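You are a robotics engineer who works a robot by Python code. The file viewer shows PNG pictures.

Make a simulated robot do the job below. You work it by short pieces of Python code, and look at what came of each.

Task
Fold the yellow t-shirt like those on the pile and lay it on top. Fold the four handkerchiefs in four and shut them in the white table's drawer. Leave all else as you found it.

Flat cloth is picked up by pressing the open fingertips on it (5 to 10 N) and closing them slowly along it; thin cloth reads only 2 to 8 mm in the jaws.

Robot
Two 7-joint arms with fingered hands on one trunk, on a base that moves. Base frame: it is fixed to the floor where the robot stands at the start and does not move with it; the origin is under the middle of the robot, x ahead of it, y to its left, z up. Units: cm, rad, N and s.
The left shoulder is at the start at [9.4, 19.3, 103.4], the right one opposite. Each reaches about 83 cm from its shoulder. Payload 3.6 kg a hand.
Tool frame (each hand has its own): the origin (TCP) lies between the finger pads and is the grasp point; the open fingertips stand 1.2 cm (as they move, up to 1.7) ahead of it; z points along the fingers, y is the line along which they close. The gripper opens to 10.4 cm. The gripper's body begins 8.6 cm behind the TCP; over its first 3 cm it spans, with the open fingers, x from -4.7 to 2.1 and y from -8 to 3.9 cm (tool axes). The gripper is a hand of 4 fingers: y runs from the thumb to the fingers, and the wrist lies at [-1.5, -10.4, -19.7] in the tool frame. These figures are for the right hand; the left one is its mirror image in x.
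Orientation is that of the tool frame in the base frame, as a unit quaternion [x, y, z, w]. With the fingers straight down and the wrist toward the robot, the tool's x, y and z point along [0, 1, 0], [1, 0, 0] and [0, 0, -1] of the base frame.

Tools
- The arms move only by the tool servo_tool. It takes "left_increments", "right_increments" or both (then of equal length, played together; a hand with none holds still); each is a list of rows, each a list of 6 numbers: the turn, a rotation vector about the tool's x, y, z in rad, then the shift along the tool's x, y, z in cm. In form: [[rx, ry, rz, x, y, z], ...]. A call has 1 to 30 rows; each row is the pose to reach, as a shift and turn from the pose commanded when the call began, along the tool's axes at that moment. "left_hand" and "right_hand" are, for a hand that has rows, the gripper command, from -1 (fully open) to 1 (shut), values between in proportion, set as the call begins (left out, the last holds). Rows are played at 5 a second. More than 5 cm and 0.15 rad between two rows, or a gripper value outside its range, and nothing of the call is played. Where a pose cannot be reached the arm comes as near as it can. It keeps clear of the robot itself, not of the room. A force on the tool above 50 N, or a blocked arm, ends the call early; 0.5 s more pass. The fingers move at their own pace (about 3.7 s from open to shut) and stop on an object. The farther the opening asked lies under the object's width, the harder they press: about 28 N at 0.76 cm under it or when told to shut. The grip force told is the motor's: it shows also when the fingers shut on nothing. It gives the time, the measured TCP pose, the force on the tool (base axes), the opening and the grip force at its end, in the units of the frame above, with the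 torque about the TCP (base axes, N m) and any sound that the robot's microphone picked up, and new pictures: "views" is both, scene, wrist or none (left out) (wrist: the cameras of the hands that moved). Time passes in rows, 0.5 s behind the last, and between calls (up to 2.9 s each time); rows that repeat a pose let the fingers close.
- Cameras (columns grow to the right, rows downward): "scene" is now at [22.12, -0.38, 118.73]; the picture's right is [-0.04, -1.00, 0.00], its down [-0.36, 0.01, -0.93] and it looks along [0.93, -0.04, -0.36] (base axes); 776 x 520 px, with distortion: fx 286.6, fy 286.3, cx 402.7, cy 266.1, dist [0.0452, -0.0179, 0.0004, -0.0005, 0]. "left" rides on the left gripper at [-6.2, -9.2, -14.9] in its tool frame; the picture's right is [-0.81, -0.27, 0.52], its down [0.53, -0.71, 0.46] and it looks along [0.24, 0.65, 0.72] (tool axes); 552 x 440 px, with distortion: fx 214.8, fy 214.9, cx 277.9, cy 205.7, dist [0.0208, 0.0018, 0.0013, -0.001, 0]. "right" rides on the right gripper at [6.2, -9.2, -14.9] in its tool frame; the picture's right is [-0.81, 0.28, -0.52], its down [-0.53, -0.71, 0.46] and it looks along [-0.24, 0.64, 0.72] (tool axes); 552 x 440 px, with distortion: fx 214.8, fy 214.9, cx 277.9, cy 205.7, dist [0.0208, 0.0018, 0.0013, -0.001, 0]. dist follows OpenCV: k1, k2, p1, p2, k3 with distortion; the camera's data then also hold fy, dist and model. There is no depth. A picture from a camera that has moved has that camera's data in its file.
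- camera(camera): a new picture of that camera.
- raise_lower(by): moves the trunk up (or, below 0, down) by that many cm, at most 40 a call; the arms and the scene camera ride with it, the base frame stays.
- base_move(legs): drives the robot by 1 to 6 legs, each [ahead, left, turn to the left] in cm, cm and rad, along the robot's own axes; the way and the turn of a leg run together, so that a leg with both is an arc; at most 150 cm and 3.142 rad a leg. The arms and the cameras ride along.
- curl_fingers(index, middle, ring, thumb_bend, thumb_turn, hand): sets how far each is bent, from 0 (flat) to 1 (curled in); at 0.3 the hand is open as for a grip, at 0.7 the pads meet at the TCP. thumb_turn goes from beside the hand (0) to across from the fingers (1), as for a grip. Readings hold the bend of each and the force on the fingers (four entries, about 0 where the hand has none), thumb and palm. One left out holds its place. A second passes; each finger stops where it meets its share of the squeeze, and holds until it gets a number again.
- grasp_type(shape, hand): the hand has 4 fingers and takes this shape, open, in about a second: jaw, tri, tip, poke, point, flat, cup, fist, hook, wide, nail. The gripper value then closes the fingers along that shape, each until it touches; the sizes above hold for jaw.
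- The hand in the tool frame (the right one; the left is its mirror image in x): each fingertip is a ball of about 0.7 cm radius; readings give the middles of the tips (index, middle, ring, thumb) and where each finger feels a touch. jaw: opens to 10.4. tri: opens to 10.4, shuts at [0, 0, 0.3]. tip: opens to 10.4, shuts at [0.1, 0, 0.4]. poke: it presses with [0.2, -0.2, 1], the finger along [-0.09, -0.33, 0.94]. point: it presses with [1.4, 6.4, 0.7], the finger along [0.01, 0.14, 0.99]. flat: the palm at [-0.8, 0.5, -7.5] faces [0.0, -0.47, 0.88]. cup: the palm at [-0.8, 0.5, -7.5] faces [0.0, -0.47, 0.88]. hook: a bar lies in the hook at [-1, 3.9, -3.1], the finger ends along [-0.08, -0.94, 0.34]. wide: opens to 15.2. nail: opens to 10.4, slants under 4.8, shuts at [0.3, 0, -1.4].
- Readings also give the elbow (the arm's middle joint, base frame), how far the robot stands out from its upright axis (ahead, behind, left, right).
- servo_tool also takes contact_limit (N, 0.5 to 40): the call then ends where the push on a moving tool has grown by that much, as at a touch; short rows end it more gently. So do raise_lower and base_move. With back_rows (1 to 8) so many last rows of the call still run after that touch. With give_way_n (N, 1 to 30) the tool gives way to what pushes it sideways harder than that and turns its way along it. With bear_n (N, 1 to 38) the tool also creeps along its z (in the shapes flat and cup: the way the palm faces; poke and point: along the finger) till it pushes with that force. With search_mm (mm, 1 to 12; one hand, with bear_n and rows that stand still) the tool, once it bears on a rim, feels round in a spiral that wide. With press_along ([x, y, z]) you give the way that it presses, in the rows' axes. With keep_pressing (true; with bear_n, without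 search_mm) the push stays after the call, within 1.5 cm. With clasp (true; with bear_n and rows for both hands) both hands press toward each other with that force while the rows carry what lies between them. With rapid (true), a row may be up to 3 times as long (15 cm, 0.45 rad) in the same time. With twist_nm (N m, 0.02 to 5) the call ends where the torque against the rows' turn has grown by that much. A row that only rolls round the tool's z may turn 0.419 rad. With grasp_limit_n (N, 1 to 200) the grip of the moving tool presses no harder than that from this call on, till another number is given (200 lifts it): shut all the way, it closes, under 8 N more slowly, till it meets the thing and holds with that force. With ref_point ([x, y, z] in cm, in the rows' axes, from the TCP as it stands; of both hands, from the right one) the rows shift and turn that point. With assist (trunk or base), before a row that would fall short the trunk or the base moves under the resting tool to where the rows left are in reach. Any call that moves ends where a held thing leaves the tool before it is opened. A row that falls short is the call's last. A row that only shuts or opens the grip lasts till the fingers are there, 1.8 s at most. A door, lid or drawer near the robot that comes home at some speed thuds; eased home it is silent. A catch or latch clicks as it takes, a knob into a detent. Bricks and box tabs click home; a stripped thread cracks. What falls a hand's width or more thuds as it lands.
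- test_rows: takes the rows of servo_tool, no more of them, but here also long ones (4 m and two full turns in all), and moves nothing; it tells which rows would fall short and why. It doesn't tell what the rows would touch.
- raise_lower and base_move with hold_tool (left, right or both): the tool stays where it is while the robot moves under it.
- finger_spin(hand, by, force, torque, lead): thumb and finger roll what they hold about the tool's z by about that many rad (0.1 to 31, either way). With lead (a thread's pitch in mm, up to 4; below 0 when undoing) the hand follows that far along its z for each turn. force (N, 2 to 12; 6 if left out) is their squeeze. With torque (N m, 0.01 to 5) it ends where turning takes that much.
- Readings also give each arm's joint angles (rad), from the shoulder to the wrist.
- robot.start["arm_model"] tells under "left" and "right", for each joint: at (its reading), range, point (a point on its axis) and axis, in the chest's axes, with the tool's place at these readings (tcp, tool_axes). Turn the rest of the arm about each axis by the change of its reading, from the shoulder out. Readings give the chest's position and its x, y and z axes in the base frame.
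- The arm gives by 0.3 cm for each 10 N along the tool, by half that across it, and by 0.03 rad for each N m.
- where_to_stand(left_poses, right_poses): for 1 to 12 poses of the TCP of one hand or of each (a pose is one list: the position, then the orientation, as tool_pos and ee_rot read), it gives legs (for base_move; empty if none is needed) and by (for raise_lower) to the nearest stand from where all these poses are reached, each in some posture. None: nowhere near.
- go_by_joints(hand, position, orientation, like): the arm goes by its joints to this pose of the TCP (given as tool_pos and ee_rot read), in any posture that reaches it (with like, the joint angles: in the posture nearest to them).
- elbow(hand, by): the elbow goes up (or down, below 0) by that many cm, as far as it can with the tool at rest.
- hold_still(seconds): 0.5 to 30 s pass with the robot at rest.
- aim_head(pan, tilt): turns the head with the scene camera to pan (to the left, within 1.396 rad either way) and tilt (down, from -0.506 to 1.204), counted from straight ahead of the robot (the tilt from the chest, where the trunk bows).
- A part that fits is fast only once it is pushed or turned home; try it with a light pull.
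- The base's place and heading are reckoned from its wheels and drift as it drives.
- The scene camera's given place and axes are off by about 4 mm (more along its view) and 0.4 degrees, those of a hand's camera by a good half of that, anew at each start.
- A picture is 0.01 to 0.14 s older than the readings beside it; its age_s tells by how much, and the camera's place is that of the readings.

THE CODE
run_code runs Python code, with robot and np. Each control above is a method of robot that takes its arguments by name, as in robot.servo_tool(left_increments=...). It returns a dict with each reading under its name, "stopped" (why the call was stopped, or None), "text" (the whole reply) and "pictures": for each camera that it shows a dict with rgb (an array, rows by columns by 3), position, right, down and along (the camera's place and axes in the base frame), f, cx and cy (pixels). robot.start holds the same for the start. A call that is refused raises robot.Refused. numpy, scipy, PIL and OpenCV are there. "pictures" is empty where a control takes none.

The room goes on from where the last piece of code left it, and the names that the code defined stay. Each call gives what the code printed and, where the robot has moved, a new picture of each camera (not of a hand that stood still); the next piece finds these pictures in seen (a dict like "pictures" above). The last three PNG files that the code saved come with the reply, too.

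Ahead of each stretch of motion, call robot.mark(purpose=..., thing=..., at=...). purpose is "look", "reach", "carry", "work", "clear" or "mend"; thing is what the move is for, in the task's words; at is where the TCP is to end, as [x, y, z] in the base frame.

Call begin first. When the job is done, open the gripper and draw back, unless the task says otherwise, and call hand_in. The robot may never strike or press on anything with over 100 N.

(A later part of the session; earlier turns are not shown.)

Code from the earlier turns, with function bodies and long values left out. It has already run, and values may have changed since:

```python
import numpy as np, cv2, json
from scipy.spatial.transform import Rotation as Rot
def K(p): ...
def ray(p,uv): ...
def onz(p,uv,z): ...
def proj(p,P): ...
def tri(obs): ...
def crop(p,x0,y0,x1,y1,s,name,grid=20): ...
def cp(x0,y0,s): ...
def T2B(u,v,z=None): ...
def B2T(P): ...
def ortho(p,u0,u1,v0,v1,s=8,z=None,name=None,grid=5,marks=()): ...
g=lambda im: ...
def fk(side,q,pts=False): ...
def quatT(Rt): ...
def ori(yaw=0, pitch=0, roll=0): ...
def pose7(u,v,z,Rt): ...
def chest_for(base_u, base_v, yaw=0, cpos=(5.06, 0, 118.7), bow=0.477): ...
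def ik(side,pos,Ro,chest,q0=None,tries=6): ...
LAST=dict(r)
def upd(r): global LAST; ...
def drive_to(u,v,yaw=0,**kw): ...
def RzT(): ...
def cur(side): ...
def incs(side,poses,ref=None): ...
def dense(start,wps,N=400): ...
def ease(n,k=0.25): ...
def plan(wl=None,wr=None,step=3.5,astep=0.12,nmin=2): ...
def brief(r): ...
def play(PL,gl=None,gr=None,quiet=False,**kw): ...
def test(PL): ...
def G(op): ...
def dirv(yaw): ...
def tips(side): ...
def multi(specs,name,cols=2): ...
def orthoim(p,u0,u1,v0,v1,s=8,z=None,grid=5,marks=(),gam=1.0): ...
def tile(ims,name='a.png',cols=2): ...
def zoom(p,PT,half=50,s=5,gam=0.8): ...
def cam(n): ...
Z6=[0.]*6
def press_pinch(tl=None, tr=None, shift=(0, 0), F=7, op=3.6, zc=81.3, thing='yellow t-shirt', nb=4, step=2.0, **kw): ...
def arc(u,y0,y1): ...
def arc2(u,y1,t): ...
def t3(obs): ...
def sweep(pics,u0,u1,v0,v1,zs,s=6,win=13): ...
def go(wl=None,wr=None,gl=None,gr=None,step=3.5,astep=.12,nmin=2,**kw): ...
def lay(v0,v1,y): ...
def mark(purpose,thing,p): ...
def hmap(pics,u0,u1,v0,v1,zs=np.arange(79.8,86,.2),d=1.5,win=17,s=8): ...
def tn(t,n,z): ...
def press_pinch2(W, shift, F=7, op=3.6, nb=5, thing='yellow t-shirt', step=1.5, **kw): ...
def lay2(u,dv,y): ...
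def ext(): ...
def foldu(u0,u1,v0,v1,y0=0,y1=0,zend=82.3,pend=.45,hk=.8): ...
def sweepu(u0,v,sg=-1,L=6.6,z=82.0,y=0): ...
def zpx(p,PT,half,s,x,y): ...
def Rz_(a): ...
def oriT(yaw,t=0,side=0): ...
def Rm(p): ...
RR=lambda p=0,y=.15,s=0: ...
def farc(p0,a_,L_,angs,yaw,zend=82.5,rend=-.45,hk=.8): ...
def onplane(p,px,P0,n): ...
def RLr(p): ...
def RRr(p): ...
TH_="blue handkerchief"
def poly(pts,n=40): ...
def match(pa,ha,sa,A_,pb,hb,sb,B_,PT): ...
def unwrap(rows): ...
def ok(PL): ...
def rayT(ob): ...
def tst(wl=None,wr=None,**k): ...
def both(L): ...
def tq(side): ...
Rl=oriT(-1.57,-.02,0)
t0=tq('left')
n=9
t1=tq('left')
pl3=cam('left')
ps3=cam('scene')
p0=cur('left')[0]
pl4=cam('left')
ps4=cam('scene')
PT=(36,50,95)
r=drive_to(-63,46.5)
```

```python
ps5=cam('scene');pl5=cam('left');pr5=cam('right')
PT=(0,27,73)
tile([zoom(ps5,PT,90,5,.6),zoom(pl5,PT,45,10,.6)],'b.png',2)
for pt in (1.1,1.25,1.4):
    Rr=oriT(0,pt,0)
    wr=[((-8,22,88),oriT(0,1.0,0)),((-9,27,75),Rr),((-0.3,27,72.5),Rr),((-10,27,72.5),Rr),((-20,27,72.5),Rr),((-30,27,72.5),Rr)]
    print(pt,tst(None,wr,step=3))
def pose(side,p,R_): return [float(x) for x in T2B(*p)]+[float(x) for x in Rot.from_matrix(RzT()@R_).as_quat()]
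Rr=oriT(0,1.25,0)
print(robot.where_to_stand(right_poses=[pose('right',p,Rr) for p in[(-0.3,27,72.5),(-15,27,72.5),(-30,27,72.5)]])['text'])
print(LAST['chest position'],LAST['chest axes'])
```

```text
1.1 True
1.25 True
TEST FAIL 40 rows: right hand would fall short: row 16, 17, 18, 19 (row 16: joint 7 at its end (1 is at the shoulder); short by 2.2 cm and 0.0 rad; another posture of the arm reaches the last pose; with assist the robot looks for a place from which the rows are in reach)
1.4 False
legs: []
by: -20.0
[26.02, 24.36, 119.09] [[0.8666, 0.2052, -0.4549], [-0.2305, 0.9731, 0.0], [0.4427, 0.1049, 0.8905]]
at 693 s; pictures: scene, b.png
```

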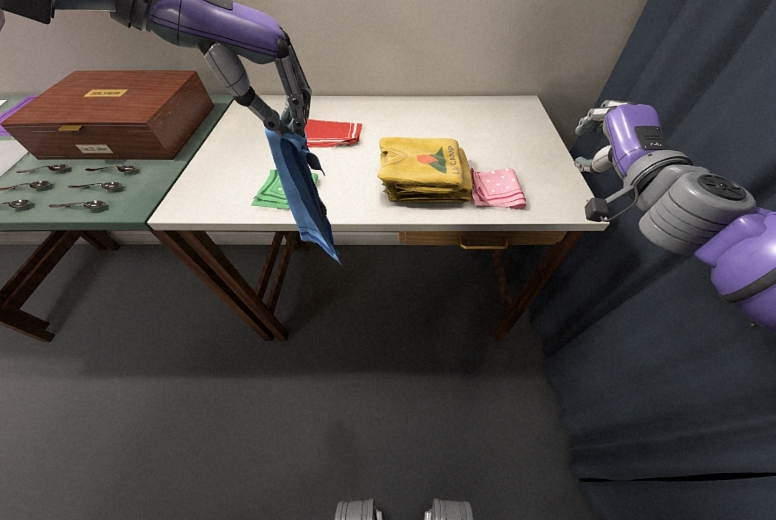

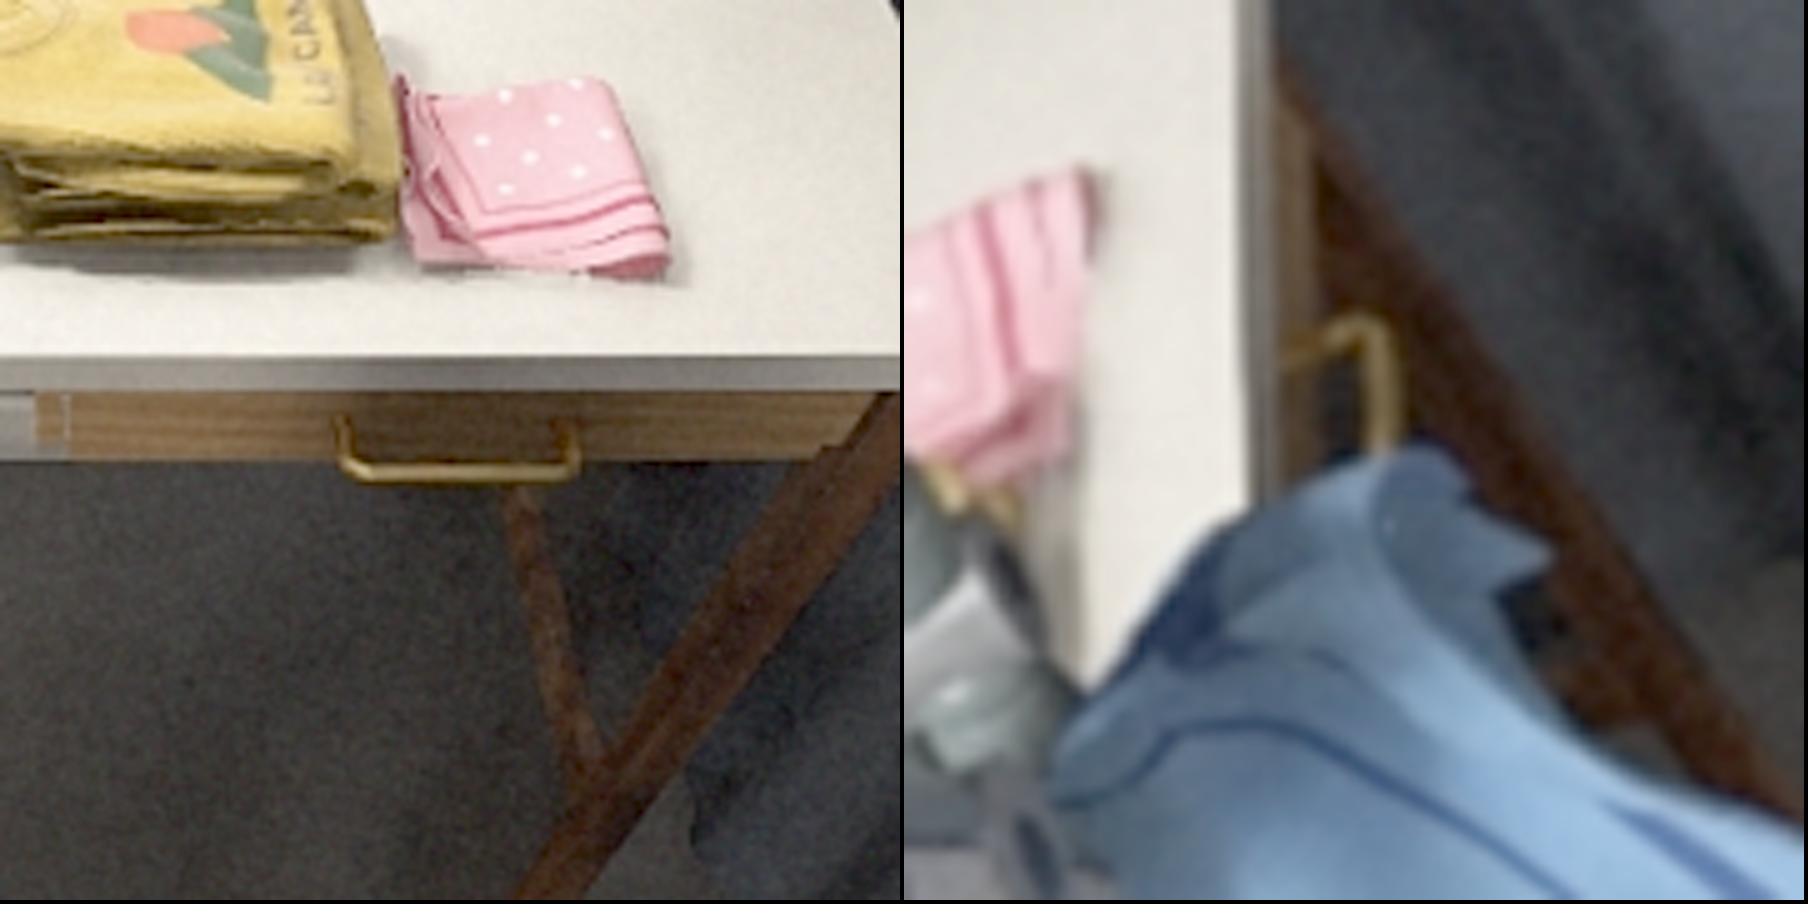

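```python
Rr=oriT(0,1.25,0)
mark("reach","drawer",(-0.3,27,72.5))
r=go(None,[((-7,21,90),oriT(0,1.0,0)),((-10,26,79),oriT(0,1.2,0)),((-8,27,74.6),Rr)],gr=G(3.2),step=3);print(ext())
ps6=cam('scene');pr6=cam('right')
tile([zoom(ps6,PT,45,10,.6),zoom(pr6,PT,110,4,.6)],'b.png',2)
```

```text
t 696.2 stopped: None 
  l [-11.93  61.2  108.96] yaw -1.25 z [ 0.05 -0.15 -0.99] F [0.2, -0.7, -1.0] open 0.0 grip 28.1 ff [0.1, 0.1, 0.0, 0.0, 0.0, 0.0] elb [-38.  91. 122.]
  r [-8.11 27.06 74.67] yaw -0.01 z [ 0.95  0.01 -0.31] F [-0.3, -0.5, -0.8] open 3.24 grip 0.1 ff [0.0, 0.0, 0.0, 0.0, 0.0, 0.0] elb [-49.  15.  90.]
  > right joints allow a turn about the tool's z of: [4.014, -4.887]
  > stops so far: 2, the hardest at 61 N
6.9
at 696 s; pictures: scene, right, b.png
```

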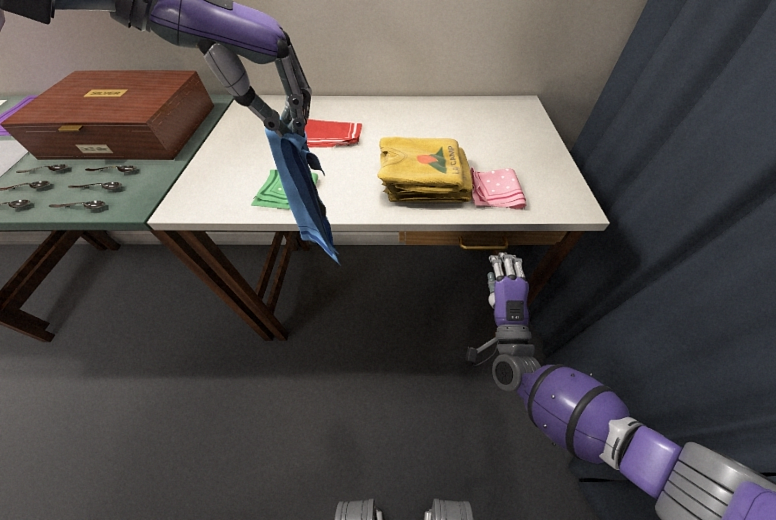

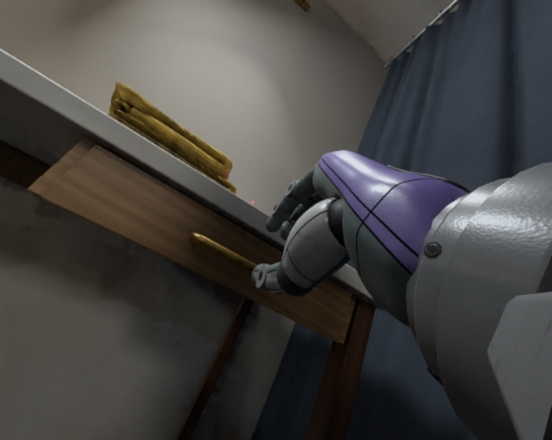

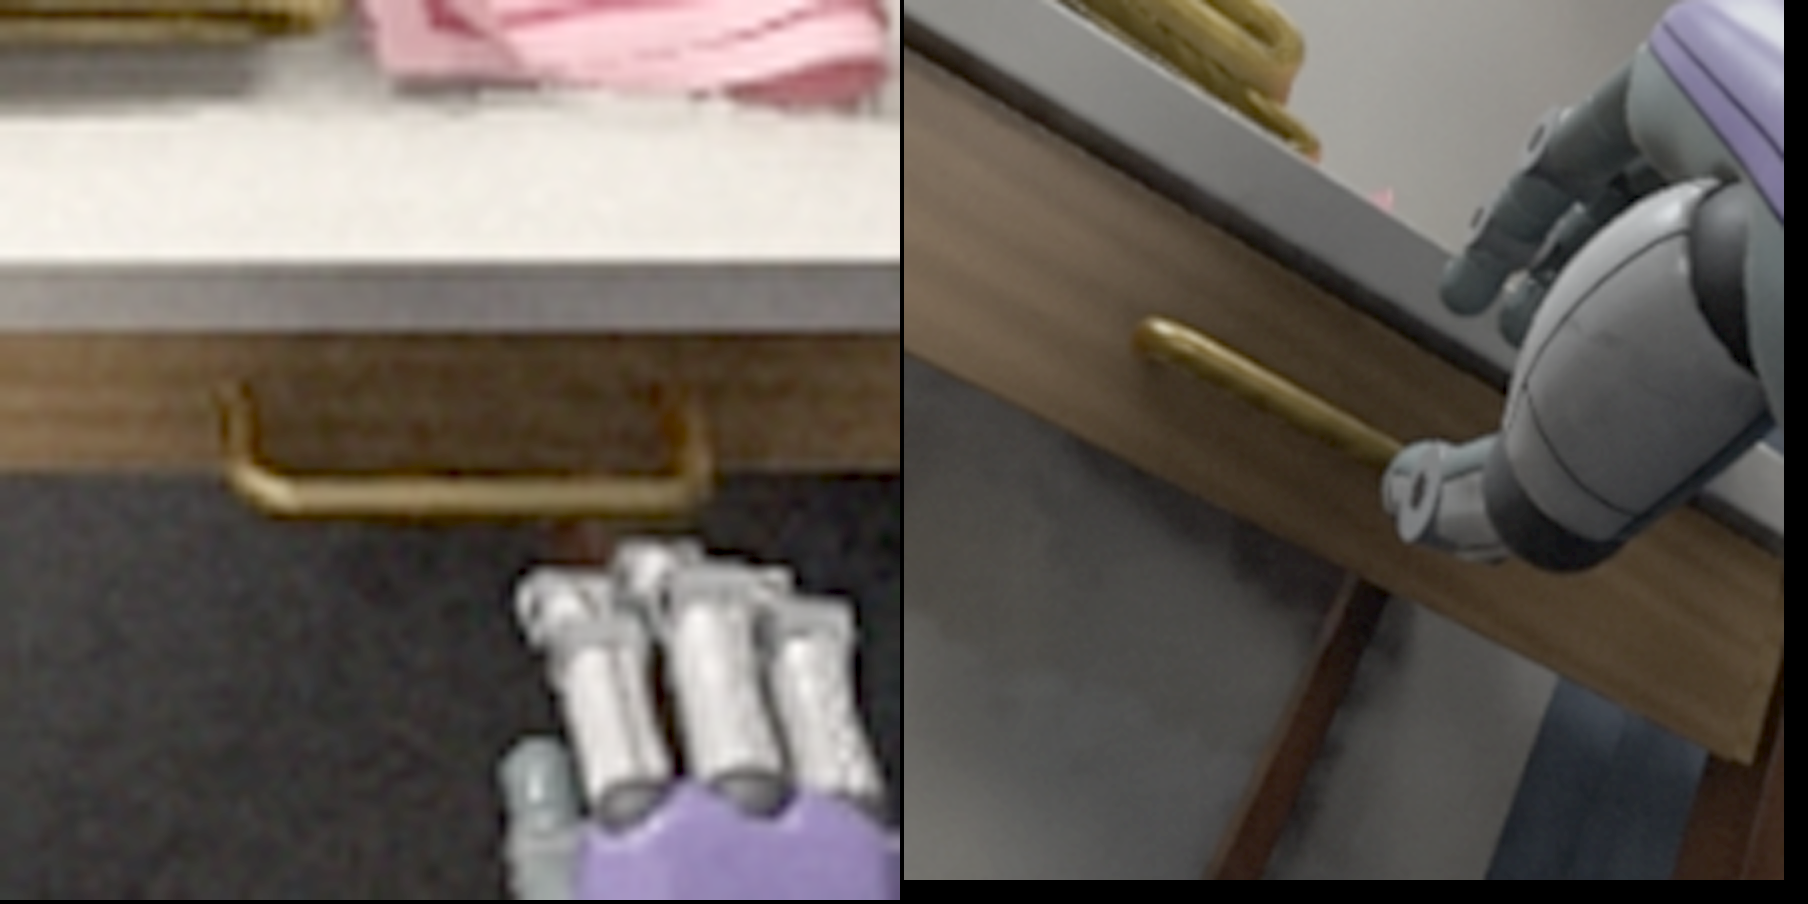

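```python
print('bar');match(ps6,45,10,[(290,497),(400,497),(500,497)],pr6,110,4,[(1170-904,335),(1400-904,460),(1500-904,513)],PT)
print('foot',t3([zpx(ps6,PT,45,10,232,395),zpx(pr6,PT,110,4,1145-904,338)]))
print('table edge top');match(ps6,45,10,[(200,262),(400,262)],pr6,110,4,[(1030-904,0),(1450-904,255)],PT)
print('table edge bottom');match(ps6,45,10,[(200,330),(400,330)],pr6,110,4,[(0,15),(1510-904,365)],PT)
print('front bottom');match(ps6,45,10,[(100,473),(850,470)],pr6,110,4,[(0,352),(1745-904,762)],PT)
print(B2T(pr6['position']))
```

```text
bar
[290 497] [-1.3 31.4 73.2] 0.01 [316. 362.]
[400 497] [-1.3 28.7 73.2] 0.02 [404. 410.]
[500 497] [-1.2 26.2 73.2] 0.01 [483. 453.]
foot (array([ 2.01, 32.92, 73.19]), [0.41, 0.41])
table edge top
[200 262] [ 0.6 34.5 79.6] 0.0 [333. 126.]
[400 262] [ 0.5 29.8 79.7] 0.01 [466. 207.]
table edge bottom
[200 330] [ 0.5 34.1 77.4] 0.05 [307. 192.]
[400 330] [ 0.4 29.3 77.5] 0.0 [445. 272.]
front bottom
[100 473] [ 2.1 35.6 70. ] 0.07 [ 96. 399.]
[850 470] [ 2.2 15.8 70.2] 0.09 [671. 679.]
[-25.17  33.23  70.64]
at 696 s; pictures: none, as the robot has not moved
```

```python
mark("reach","drawer",(-.8,27.8,73.05))
r=go(None,[((-4,27.6,73.8),Rr),((-.8,27.8,73.05),Rr)],step=1.5,quiet=True)
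r=upd(robot.servo_tool(right_increments=[Z6],right_hand=1));brief(r)
def line(side,d,n):  # n eased rows of a straight shift d (table axes)
    R_=cur(side)[1];dd=R_.T@np.array(d,float)
    return [[0,0,0]+[float(x) for x in dd*t] for t in ease(n)]
mark("work","drawer",(-27,27.8,73.05))
dd=cur('right')[1].T@np.array([-1.,0,0])
r=upd(robot.servo_tool(right_increments=[[0,0,0]+[float(x) for x in dd*s] for s in(.4,.9,1.4,1.9,2.4,2.9)],contact_limit=22,give_way_n=8));brief(r)
pr6=cam('right');tile([zoom(pr6,cur('right')[0],110,4,.6)],'b.png',1)
```

```text
t 700.1 stopped: None 
  l [-11.85  61.18 108.94] yaw -1.25 z [ 0.05 -0.15 -0.99] F [0.4, -0.8, -1.0] open 0.0 grip 28.0 ff [0.1, 0.1, 0.0, 0.0, 0.1, 0.0] elb [-38.  91. 122.]
  r [-0.86 27.74 72.72] yaw 0.01 z [ 0.95 -0.   -0.32] F [1.1, -0.6, -6.3] open 0.12 grip 27.7 ff [0.3, 0.0, 0.7, 0.1, 24.1, 0.0] elb [-41.  23.  91.]
  > right joints allow a turn about the tool's z of: [0.349, -4.887]
  > stops so far: 2, the hardest at 61 N
t 701.8 stopped: None 
  l [-11.83  61.17 108.92] yaw -1.25 z [ 0.05 -0.15 -0.99] F [0.3, -0.8, -1.1] open 0.0 grip 27.8 ff [0.0, 0.1, 0.0, 0.0, 0.1, 0.1] elb [-38.  91. 122.]
  r [-3.62 27.71 72.83] yaw 0.00 z [ 0.95 -0.   -0.3 ] F [1.2, -0.6, -6.3] open 0.0 grip 27.9 ff [2.5, 0.0, 1.0, 0.0, 27.5, 0.1] elb [-44.  20.  90.]
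  > right joints allow a turn about the tool's z of: [0.524, -4.887]
  > stops so far: 2, the hardest at 61 N
at 702 s; pictures: scene, right, b.png
```

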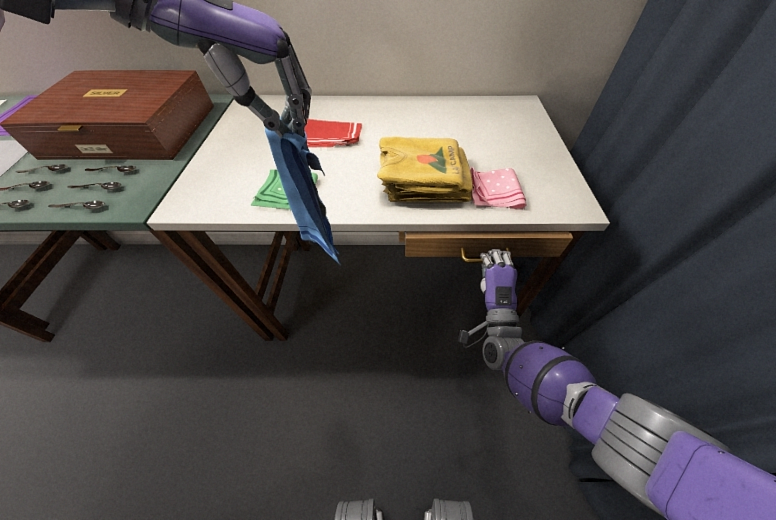

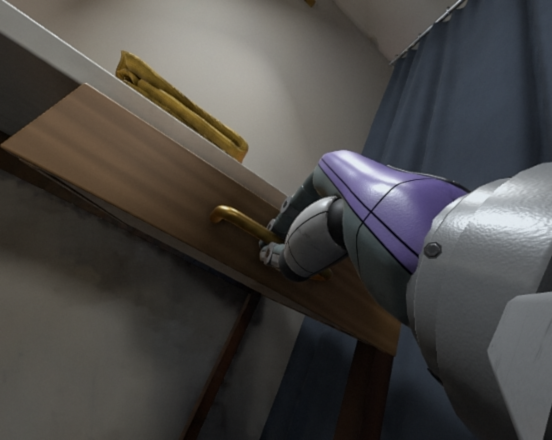

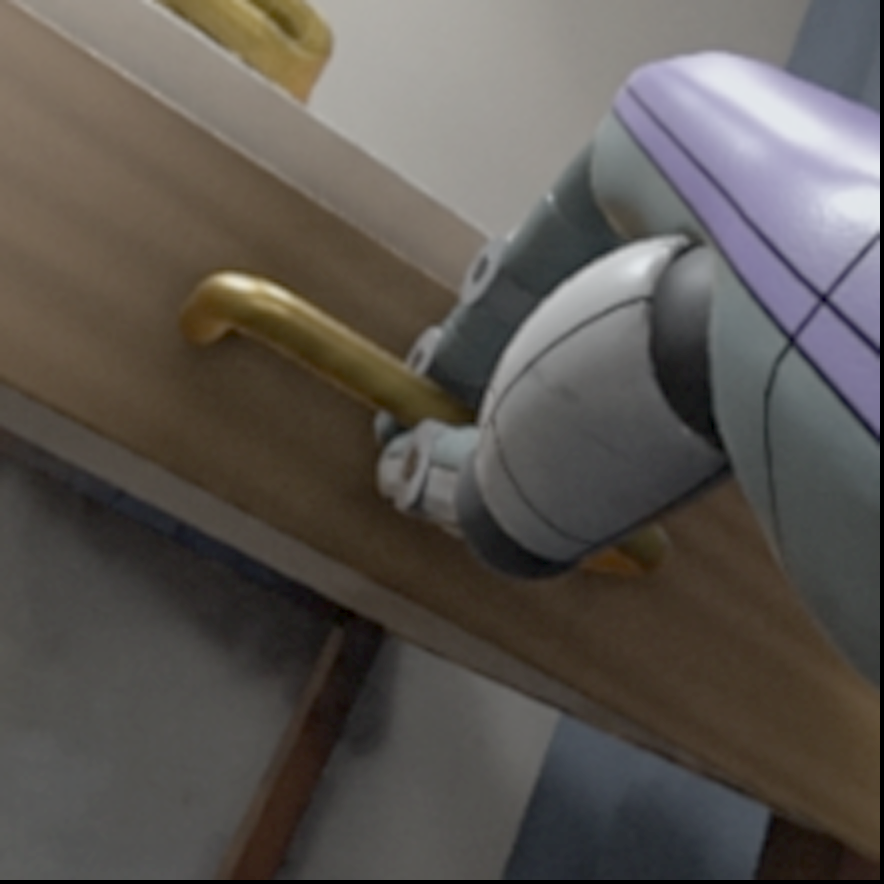

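```python
def rows_line(side,d,ss):
    dd=cur(side)[1].T@np.array(d,float);return [[0,0,0]+[float(x) for x in dd*s] for s in ss]
r=upd(robot.servo_tool(right_increments=rows_line('right',[-1,0,-.008],np.cumsum([.6,1.2,1.6,1.8,1.8,1.8,1.8,1.8,1.6,1.3,1,.7])),give_way_n=8));brief(r)
if not r['stopped']:
    r=upd(robot.servo_tool(right_increments=rows_line('right',[-1,0,0],np.arange(1,27)*.5),give_way_n=8,contact_limit=10));brief(r)
print(ext())
```

```text
t 704.7 stopped: None 
  l [-11.89  61.15 108.94] yaw -1.25 z [ 0.05 -0.15 -0.99] F [0.2, -0.6, -0.9] open 0.0 grip 28.4 ff [0.1, 0.0, 0.0, 0.1, 0.0, 0.1] elb [-38.  91. 122.]
  r [-20.64  27.58  72.87] yaw -0.01 z [ 0.95 -0.01 -0.31] F [2.8, -4.5, -2.6] open 0.0 grip 28.2 ff [6.1, 0.1, 1.0, 0.1, 25.4, 0.0] elb [-56.  13.  91.]
  > right joints allow a turn about the tool's z of: [1.047, -2.618]
  > stops so far: 2, the hardest at 61 N
t 708.9 stopped: stopped in row 19 (right hand): the force on the tool changed by as much as was asked; the commanded pose now lies on the row's line, as far along as the tool got 
  l [-11.91  61.2  108.93] yaw -1.25 z [ 0.05 -0.15 -0.99] F [0.3, -0.5, -1.0] open 0.0 grip 27.9 ff [0.0, 0.0, 0.0, 0.0, 0.0, 0.1] elb [-38.  91. 122.]
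  r [-28.73  27.49  72.91] yaw -0.02 z [ 0.95 -0.01 -0.3 ] F [4.0, 0.2, -2.5] open 0.0 grip 28.4 ff [9.8, 0.0, 1.0, 0.0, 27.1, 0.1] elb [-61.  11.  92.]
  > right joints allow a turn about the tool's z of: [0.873, -1.745]
  > stops so far: 2, the hardest at 61 N
  > stopped in row 19 (right hand): the force on the tool changed by as much as was asked; the commanded pose now lies on the row's line, as far along as the tool got
3.9
at 709 s; pictures: scene, right
```

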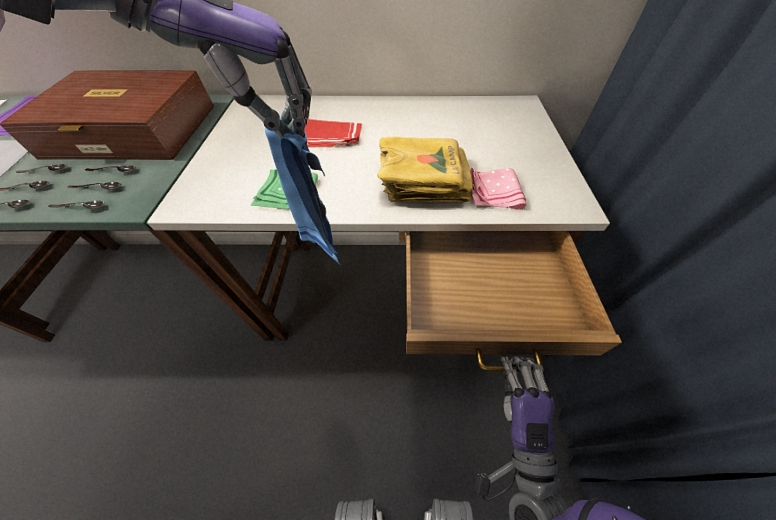

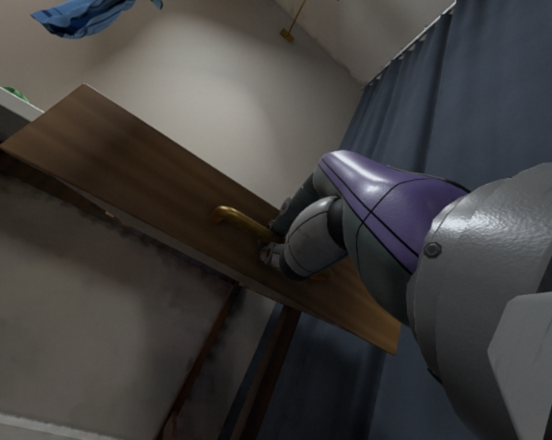

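```python
ps6=cam('scene');pr6=cam('right');pl6=cam('left')
tile([zoom(ps6,(-12,26,73),125,4,.8),orthoim(ps6,-32,15,0,52,16,z=71)],'b.png',2)
tile([orthoim(ps6,-32,5,0,52,16,z=76.5),pl6['rgb']],'c.png',2)
```

```text
at 710 s; pictures: c.png
```

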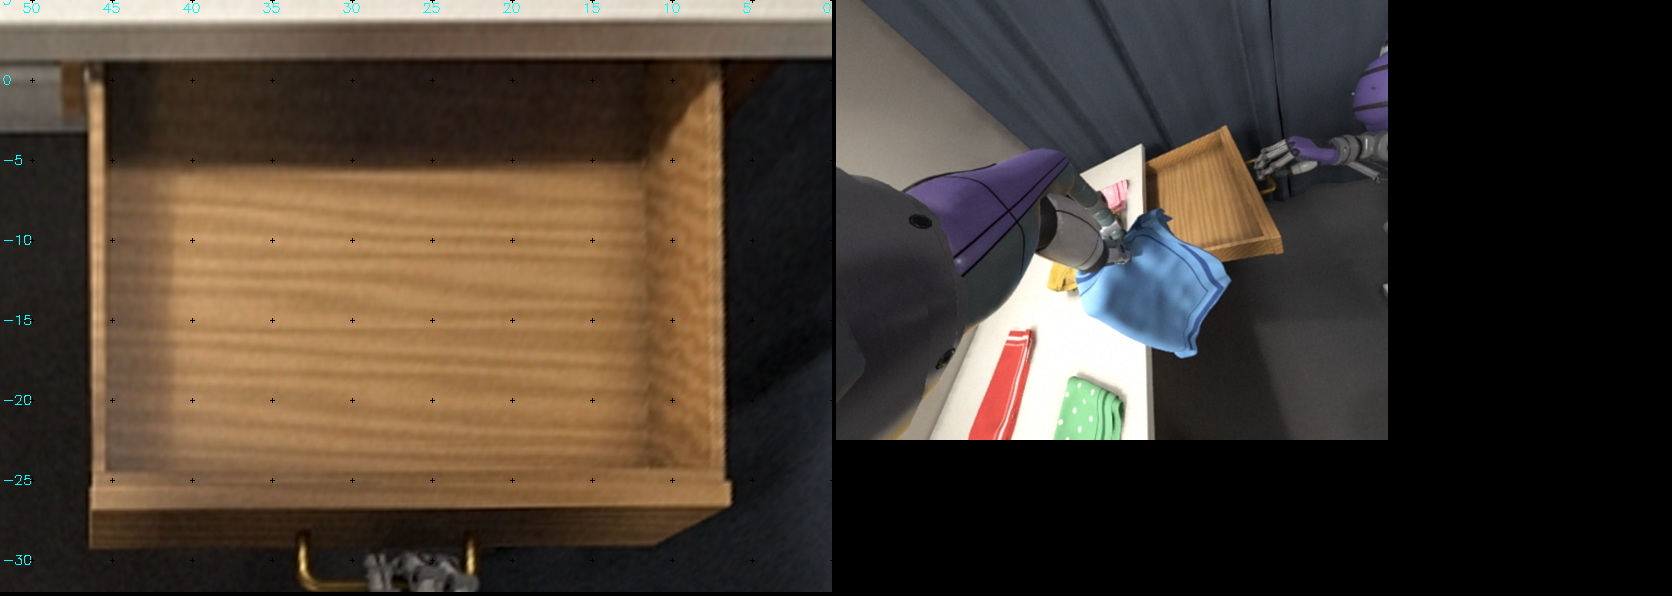

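```python
PD=(-12,26,73)
tile([zoom(ps6,PD,115,4,.8),zoom(pl6,PD,75,6,.8)],'b.png',2)
tile([orthoim(ps6,-32,15,0,52,16,z=71,gam=.6),orthoim(pl6,-32,15,0,52,16,z=71,gam=.6)],'c.png',2)
```

```text
at 710 s; pictures: b.png, c.png
```

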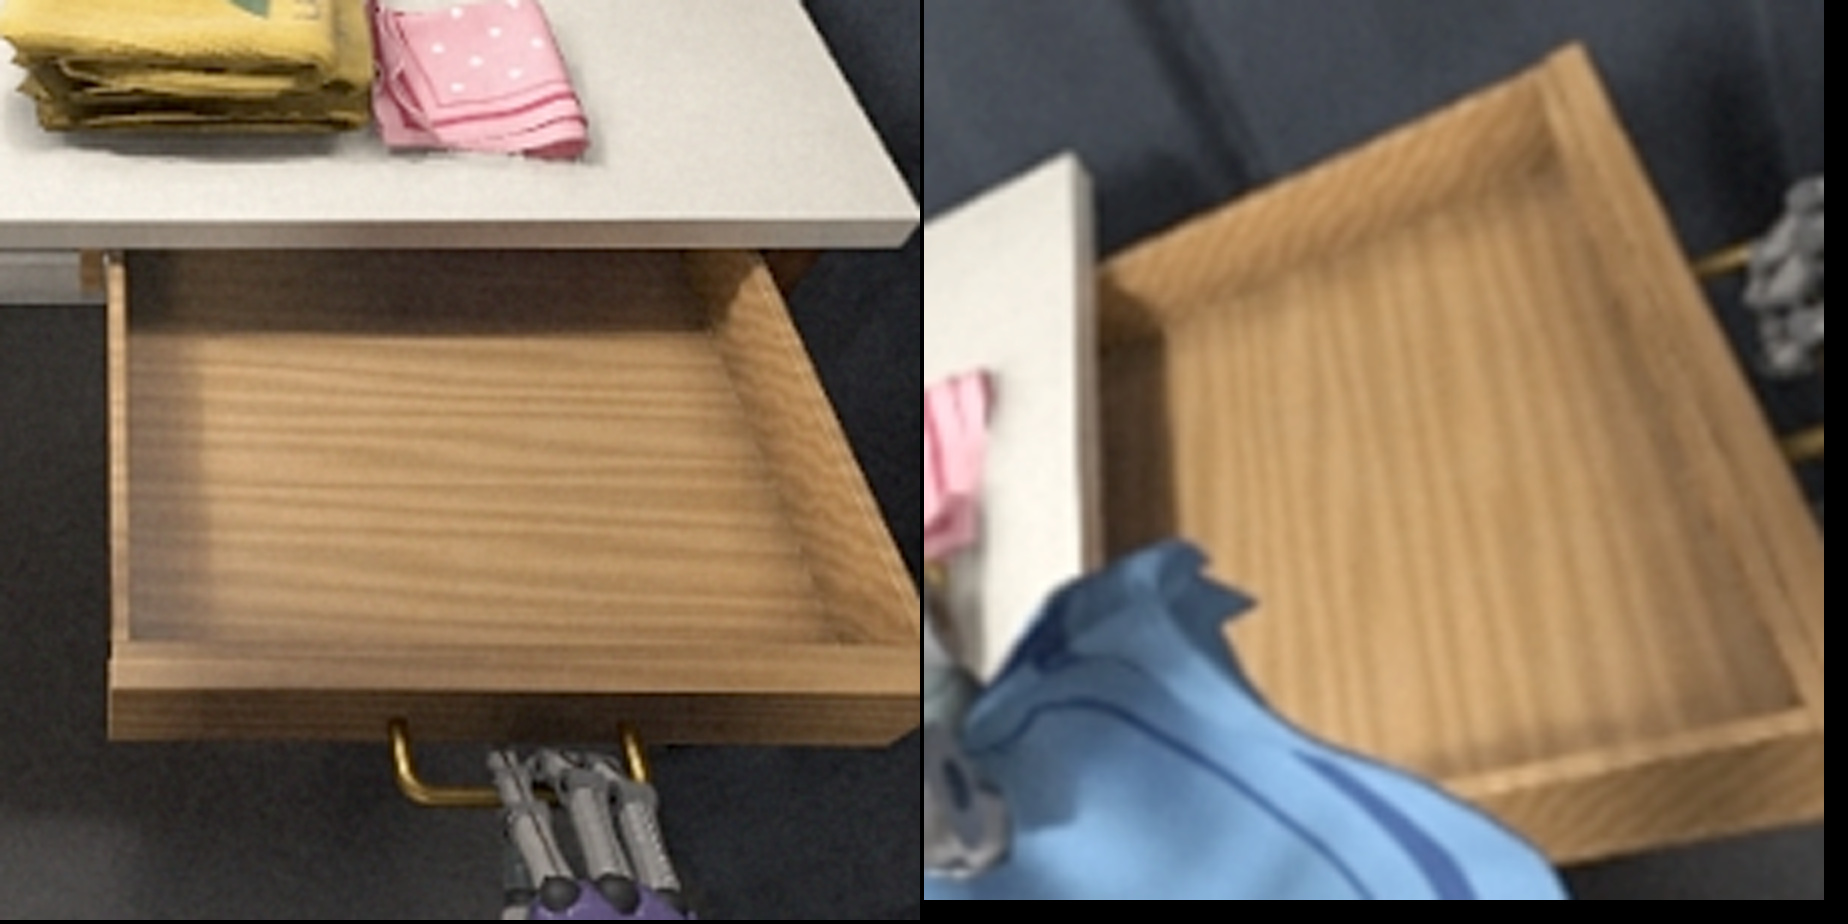

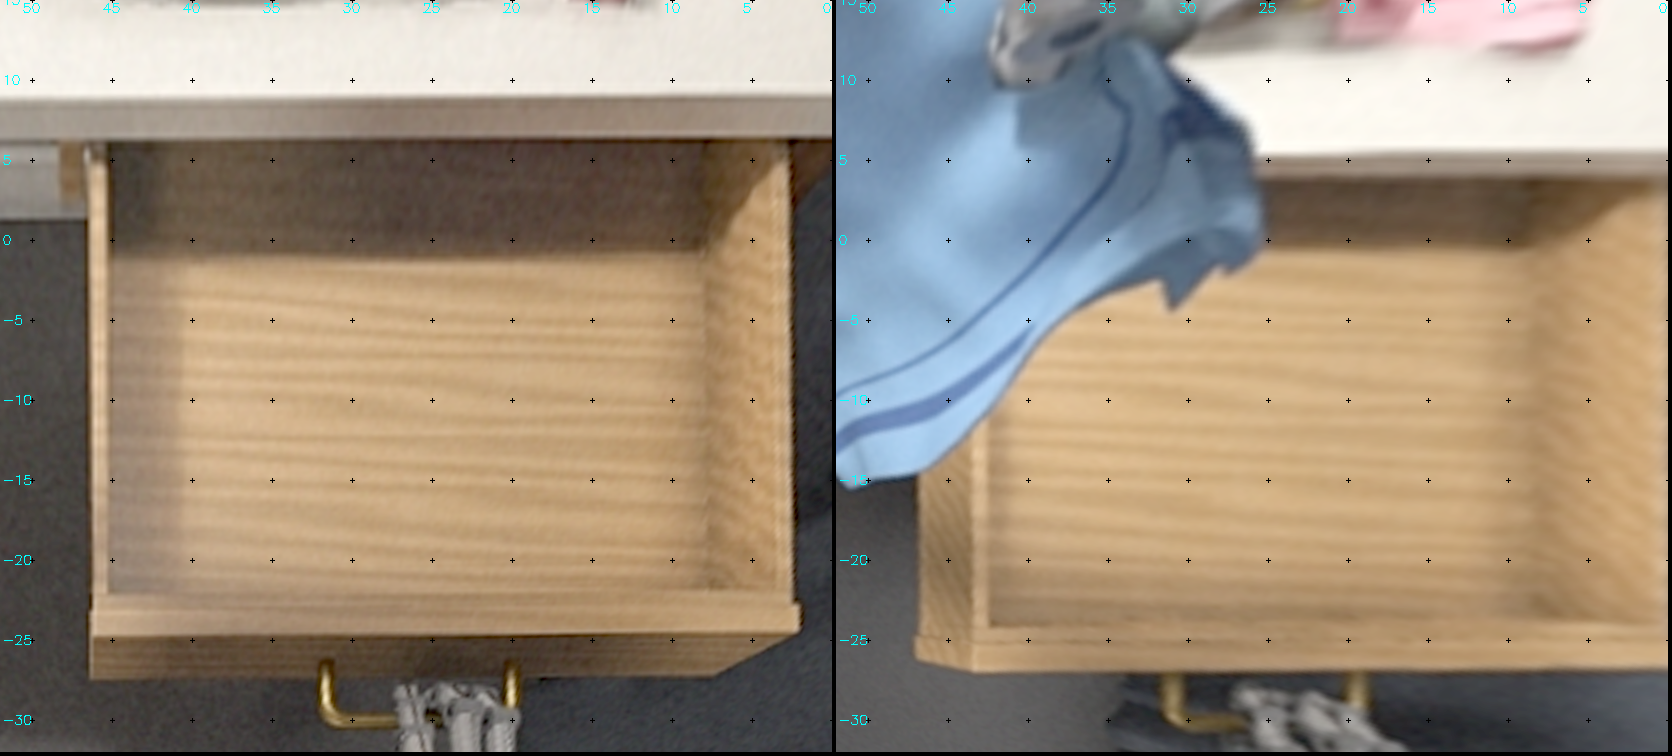

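```python
ZD=71.0
Rl=oriT(-1.57,0,0)
wl=[((-10,48,103),oriT(-1.45,.05)),((-8,36,99),Rl),((-7.6,31.5,95),Rl)]
wr=[((-32.5,27.3,74.2),oriT(0,1.22,0)),((-33,24,84),oriT(0,1.0,0)),((-20,17,92),oriT(0,.7,0)),((-6,15,92),oriT(0,.6,0))]
PL=plan(wl,wr,step=2.6,astep=.1)
print(len(PL['left']),min(np.linalg.norm(a[0]-b[0]) for a,b in zip(PL['left'],PL['right'])))
print(tst(wl+[((-7.6,35,88),Rl),((-7.6,44,83.5),Rl),((-7.6,39,80),Rl),((-7.6,33.5,73.2),Rl)],None,step=3))
if ok(PL):
    mark("clear","drawer",(-32.5,27.3,74.2))
    r=upd(robot.servo_tool(right_increments=[Z6],right_hand=G(3.2)))
    mark("carry",TH_,(-7.6,31.5,95))
    r=play(PL);print(ext())
```

```text
26 16.846661390317074
TEST FAIL 35 rows: left hand would fall short: row 30 (row 30: the arm is stretched; short by 0.7 cm and 0.0 rad; the last pose is in reach with the trunk moved by -10.0 cm; with assist the robot looks for a place from which the rows are in reach)
False
t 718.0 stopped: None 
  l [-7.64 31.5  95.02] yaw -1.57 z [-0. -0. -1.] F [0.2, -0.6, -0.6] open 0.0 grip 27.9 ff [0.1, 0.0, 0.0, 0.1, 0.0, 0.0] elb [-26.  63. 116.]
  r [-6.15 15.16 92.13] yaw 0.00 z [ 0.57 -0.   -0.82] F [-0.3, -0.4, -0.5] open 3.09 grip 0.0 ff [0.0, 0.0, 0.0, 0.0, 0.0, 0.0] elb [-51.  -1. 106.]
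  > left joints allow a turn about the tool's z of: [0.349, -1.92]
  > right joints allow a turn about the tool's z of: [4.887, -0.524]
  > stops so far: 2, the hardest at 61 N
-8.1
at 718 s; pictures: scene, right, left
```

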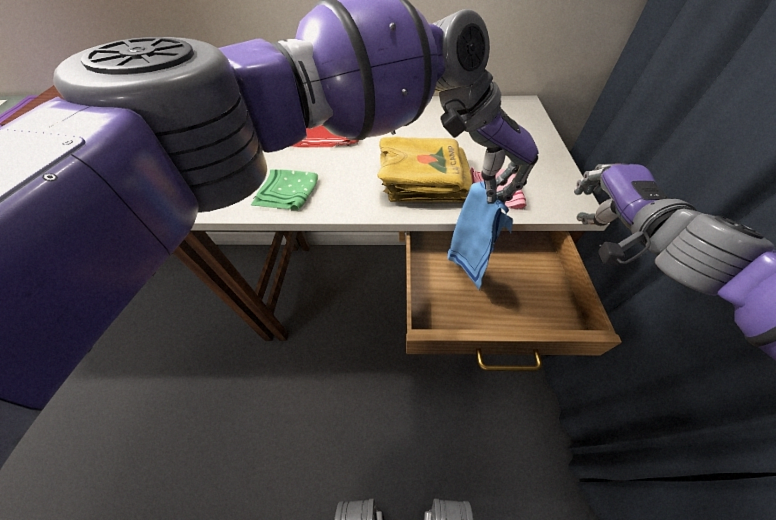

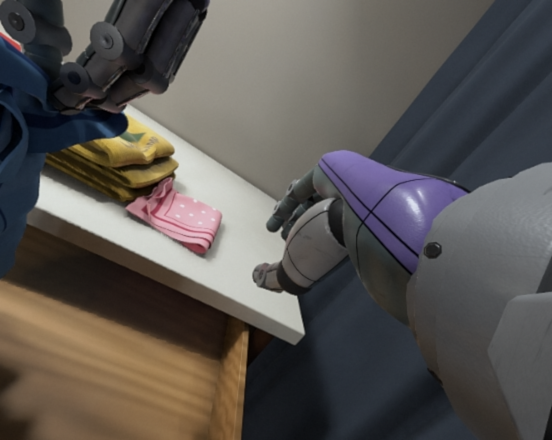

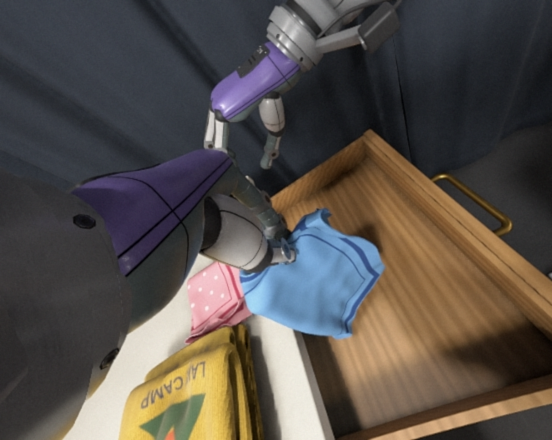

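```python
mark("carry",TH_,(-7.6,31.5,95))
r=upd(robot.raise_lower(by=-7,hold_tool='left'));brief(r);print(ext())
ps2,pl2,pr2=cam('scene'),cam('left'),cam('right')
PH=(-7.6,32,82)
tile([zoom(ps2,PH,75,4),zoom(pl2,PH,100,3),zoom(pr2,PH,150,2)],'b.png',3)
```

```text
t 719.8 stopped: None 
  l [-7.61 31.51 95.07] yaw -1.57 z [-0. -0. -1.] F [0.3, -0.8, -0.9] open 0.0 grip 27.8 ff [0.0, 0.0, 0.1, 0.0, 0.0, 0.0] elb [-24.  64. 114.]
  r [-6.16 15.12 85.11] yaw 0.01 z [ 0.56 -0.   -0.83] F [0.0, -0.5, -0.3] open 3.09 grip 0.1 ff [0.0, 0.0, 0.1, 0.0, 0.0, 0.0] elb [-52.   2.  93.]
  > stops so far: 2, the hardest at 61 N
-5.1
at 720 s; pictures: scene, right, b.png
```

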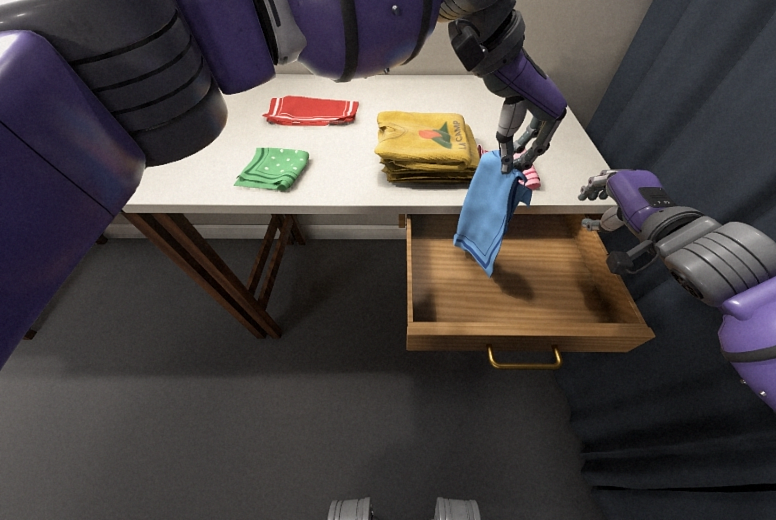

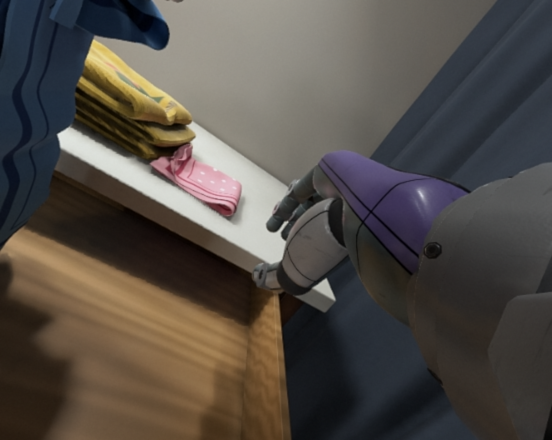

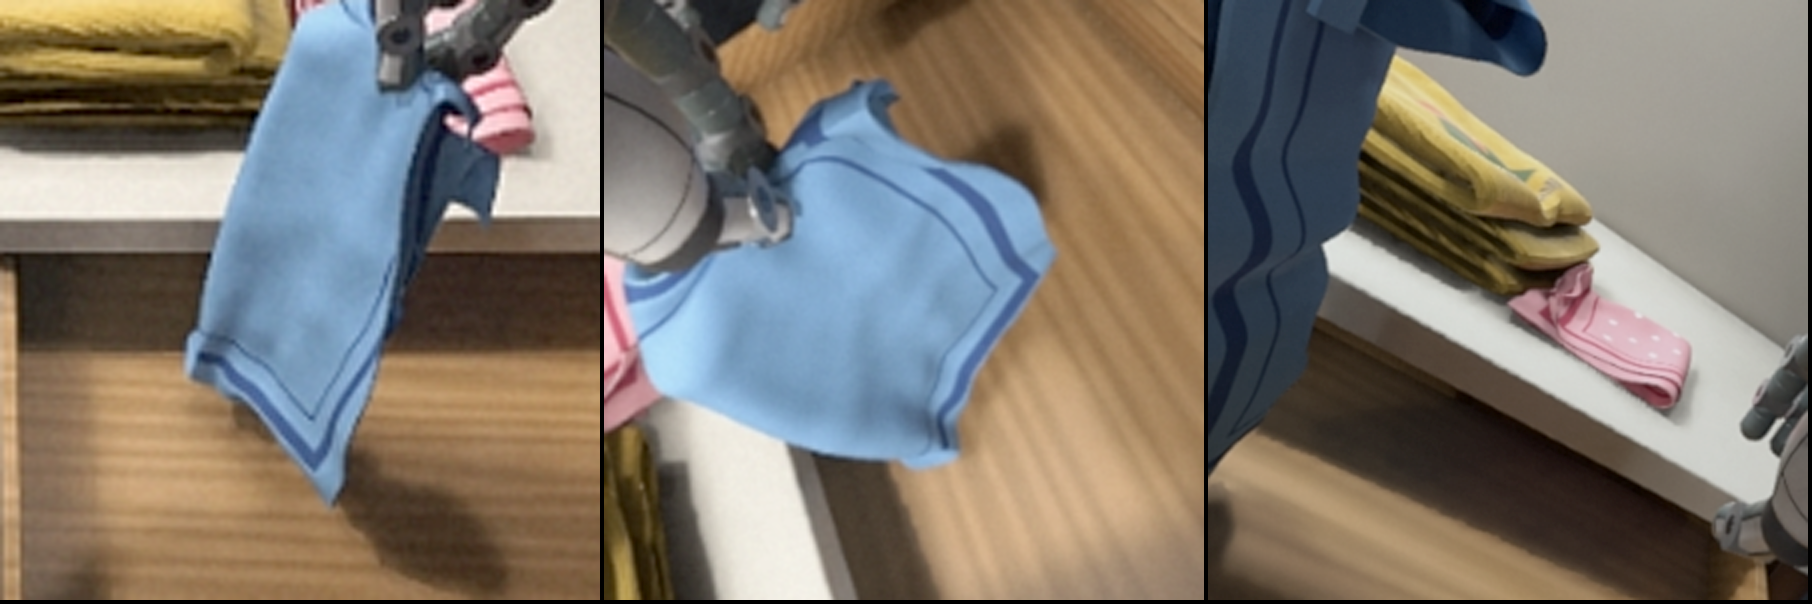

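```python
print('near bottom',t3([zpx(ps2,PH,75,4,333,505),zpx(pl2,PH,100,3,1055-604,255)]))
print('far bottom',t3([zpx(ps2,PH,75,4,190,378),zpx(pl2,PH,100,3,958-604,458)]))
print('band near',t3([zpx(ps2,PH,75,4,318,470),zpx(pl2,PH,100,3,1036-604,274)]))
print('fold edge');match(ps2,75,4,[(200,320),(215,230),(250,130),(295,30)],pl2,100,3,[(300,462),(200,445),(60,395),(22,320)],PH)
print('top near',t3([zpx(ps2,PH,75,4,478,115),zpx(pl2,PH,100,3,897-604,100)]))
```

```text
near bottom (array([-13.8 ,  30.23,  74.2 ]), [0.39, 0.39])
far bottom (array([-4.79, 36.22, 73.22]), [0.37, 0.37])
band near (array([-12.56,  31.01,  75.45]), [0.35, 0.35])
fold edge
[200 320] [ 0.5 34.6 72.1] 0.01 [254. 454.]
[215 230] [-1.8 35.5 81.3] 0.0 [225. 449.]
[250 130] [-1.7 34.9 87.3] 0.01 [144. 425.]
[295  30] [-1.8 34.  92.6] 0.0 [ 53. 380.]
top near (array([-12.62,  31.03,  96.11]), [0.87, 0.87])
at 720 s; pictures: none, as the robot has not moved
```

```python
for yw in(-1.92,-1.87,-1.8,-1.75,-1.7):
    Rl=oriT(yw,0,0)
    wl=[((-7.6,29.5,93.6),oriT((yw-1.57)/2-.05)),((-7.6,29.8,91.3),Rl),((-7.6,33,88),Rl),((-7.6,38,85.3),Rl),((-7.6,42.5,83.5),Rl)]
    if tst(wl+[((-7.6,38,80),Rl),((-7.6,34,73.2),Rl)],None,step=2):break
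print(yw)
mark("work",TH_,wl[-1][0])
r=go(wl,None,step=1.4,astep=.07)
ps2,pl2,pr2=cam('scene'),cam('left'),cam('right')
PH=(-7.6,37,75)
tile([zoom(ps2,PH,75,4),zoom(pl2,PH,150,2),zoom(pr2,PH,150,2)],'b.png',3)
tile([orthoim(p,-20,5,22,48,22,z=71.3) for p in(ps2,pl2,pr2)],'c.png',3)
```

```text
-1.92
t 724.7 stopped: None 
  l [-7.56 42.58 83.48] yaw -1.92 z [ 0.    0.01 -1.  ] F [0.2, -0.6, -0.7] open 0.0 grip 28.5 ff [0.1, 0.0, 0.0, 0.0, 0.0, 0.0] elb [-25.  70. 106.]
  r [-6.15 15.12 85.1 ] yaw 0.00 z [ 0.56 -0.   -0.83] F [0.0, -0.2, -0.7] open 3.09 grip 0.0 ff [0.0, 0.1, 0.0, 0.1, 0.0, 0.0] elb [-52.   2.  93.]
  > left joints allow a turn about the tool's z of: [0.524, -0.873]
  > stops so far: 2, the hardest at 61 N
at 725 s; pictures: scene, left, b.png, c.png
```

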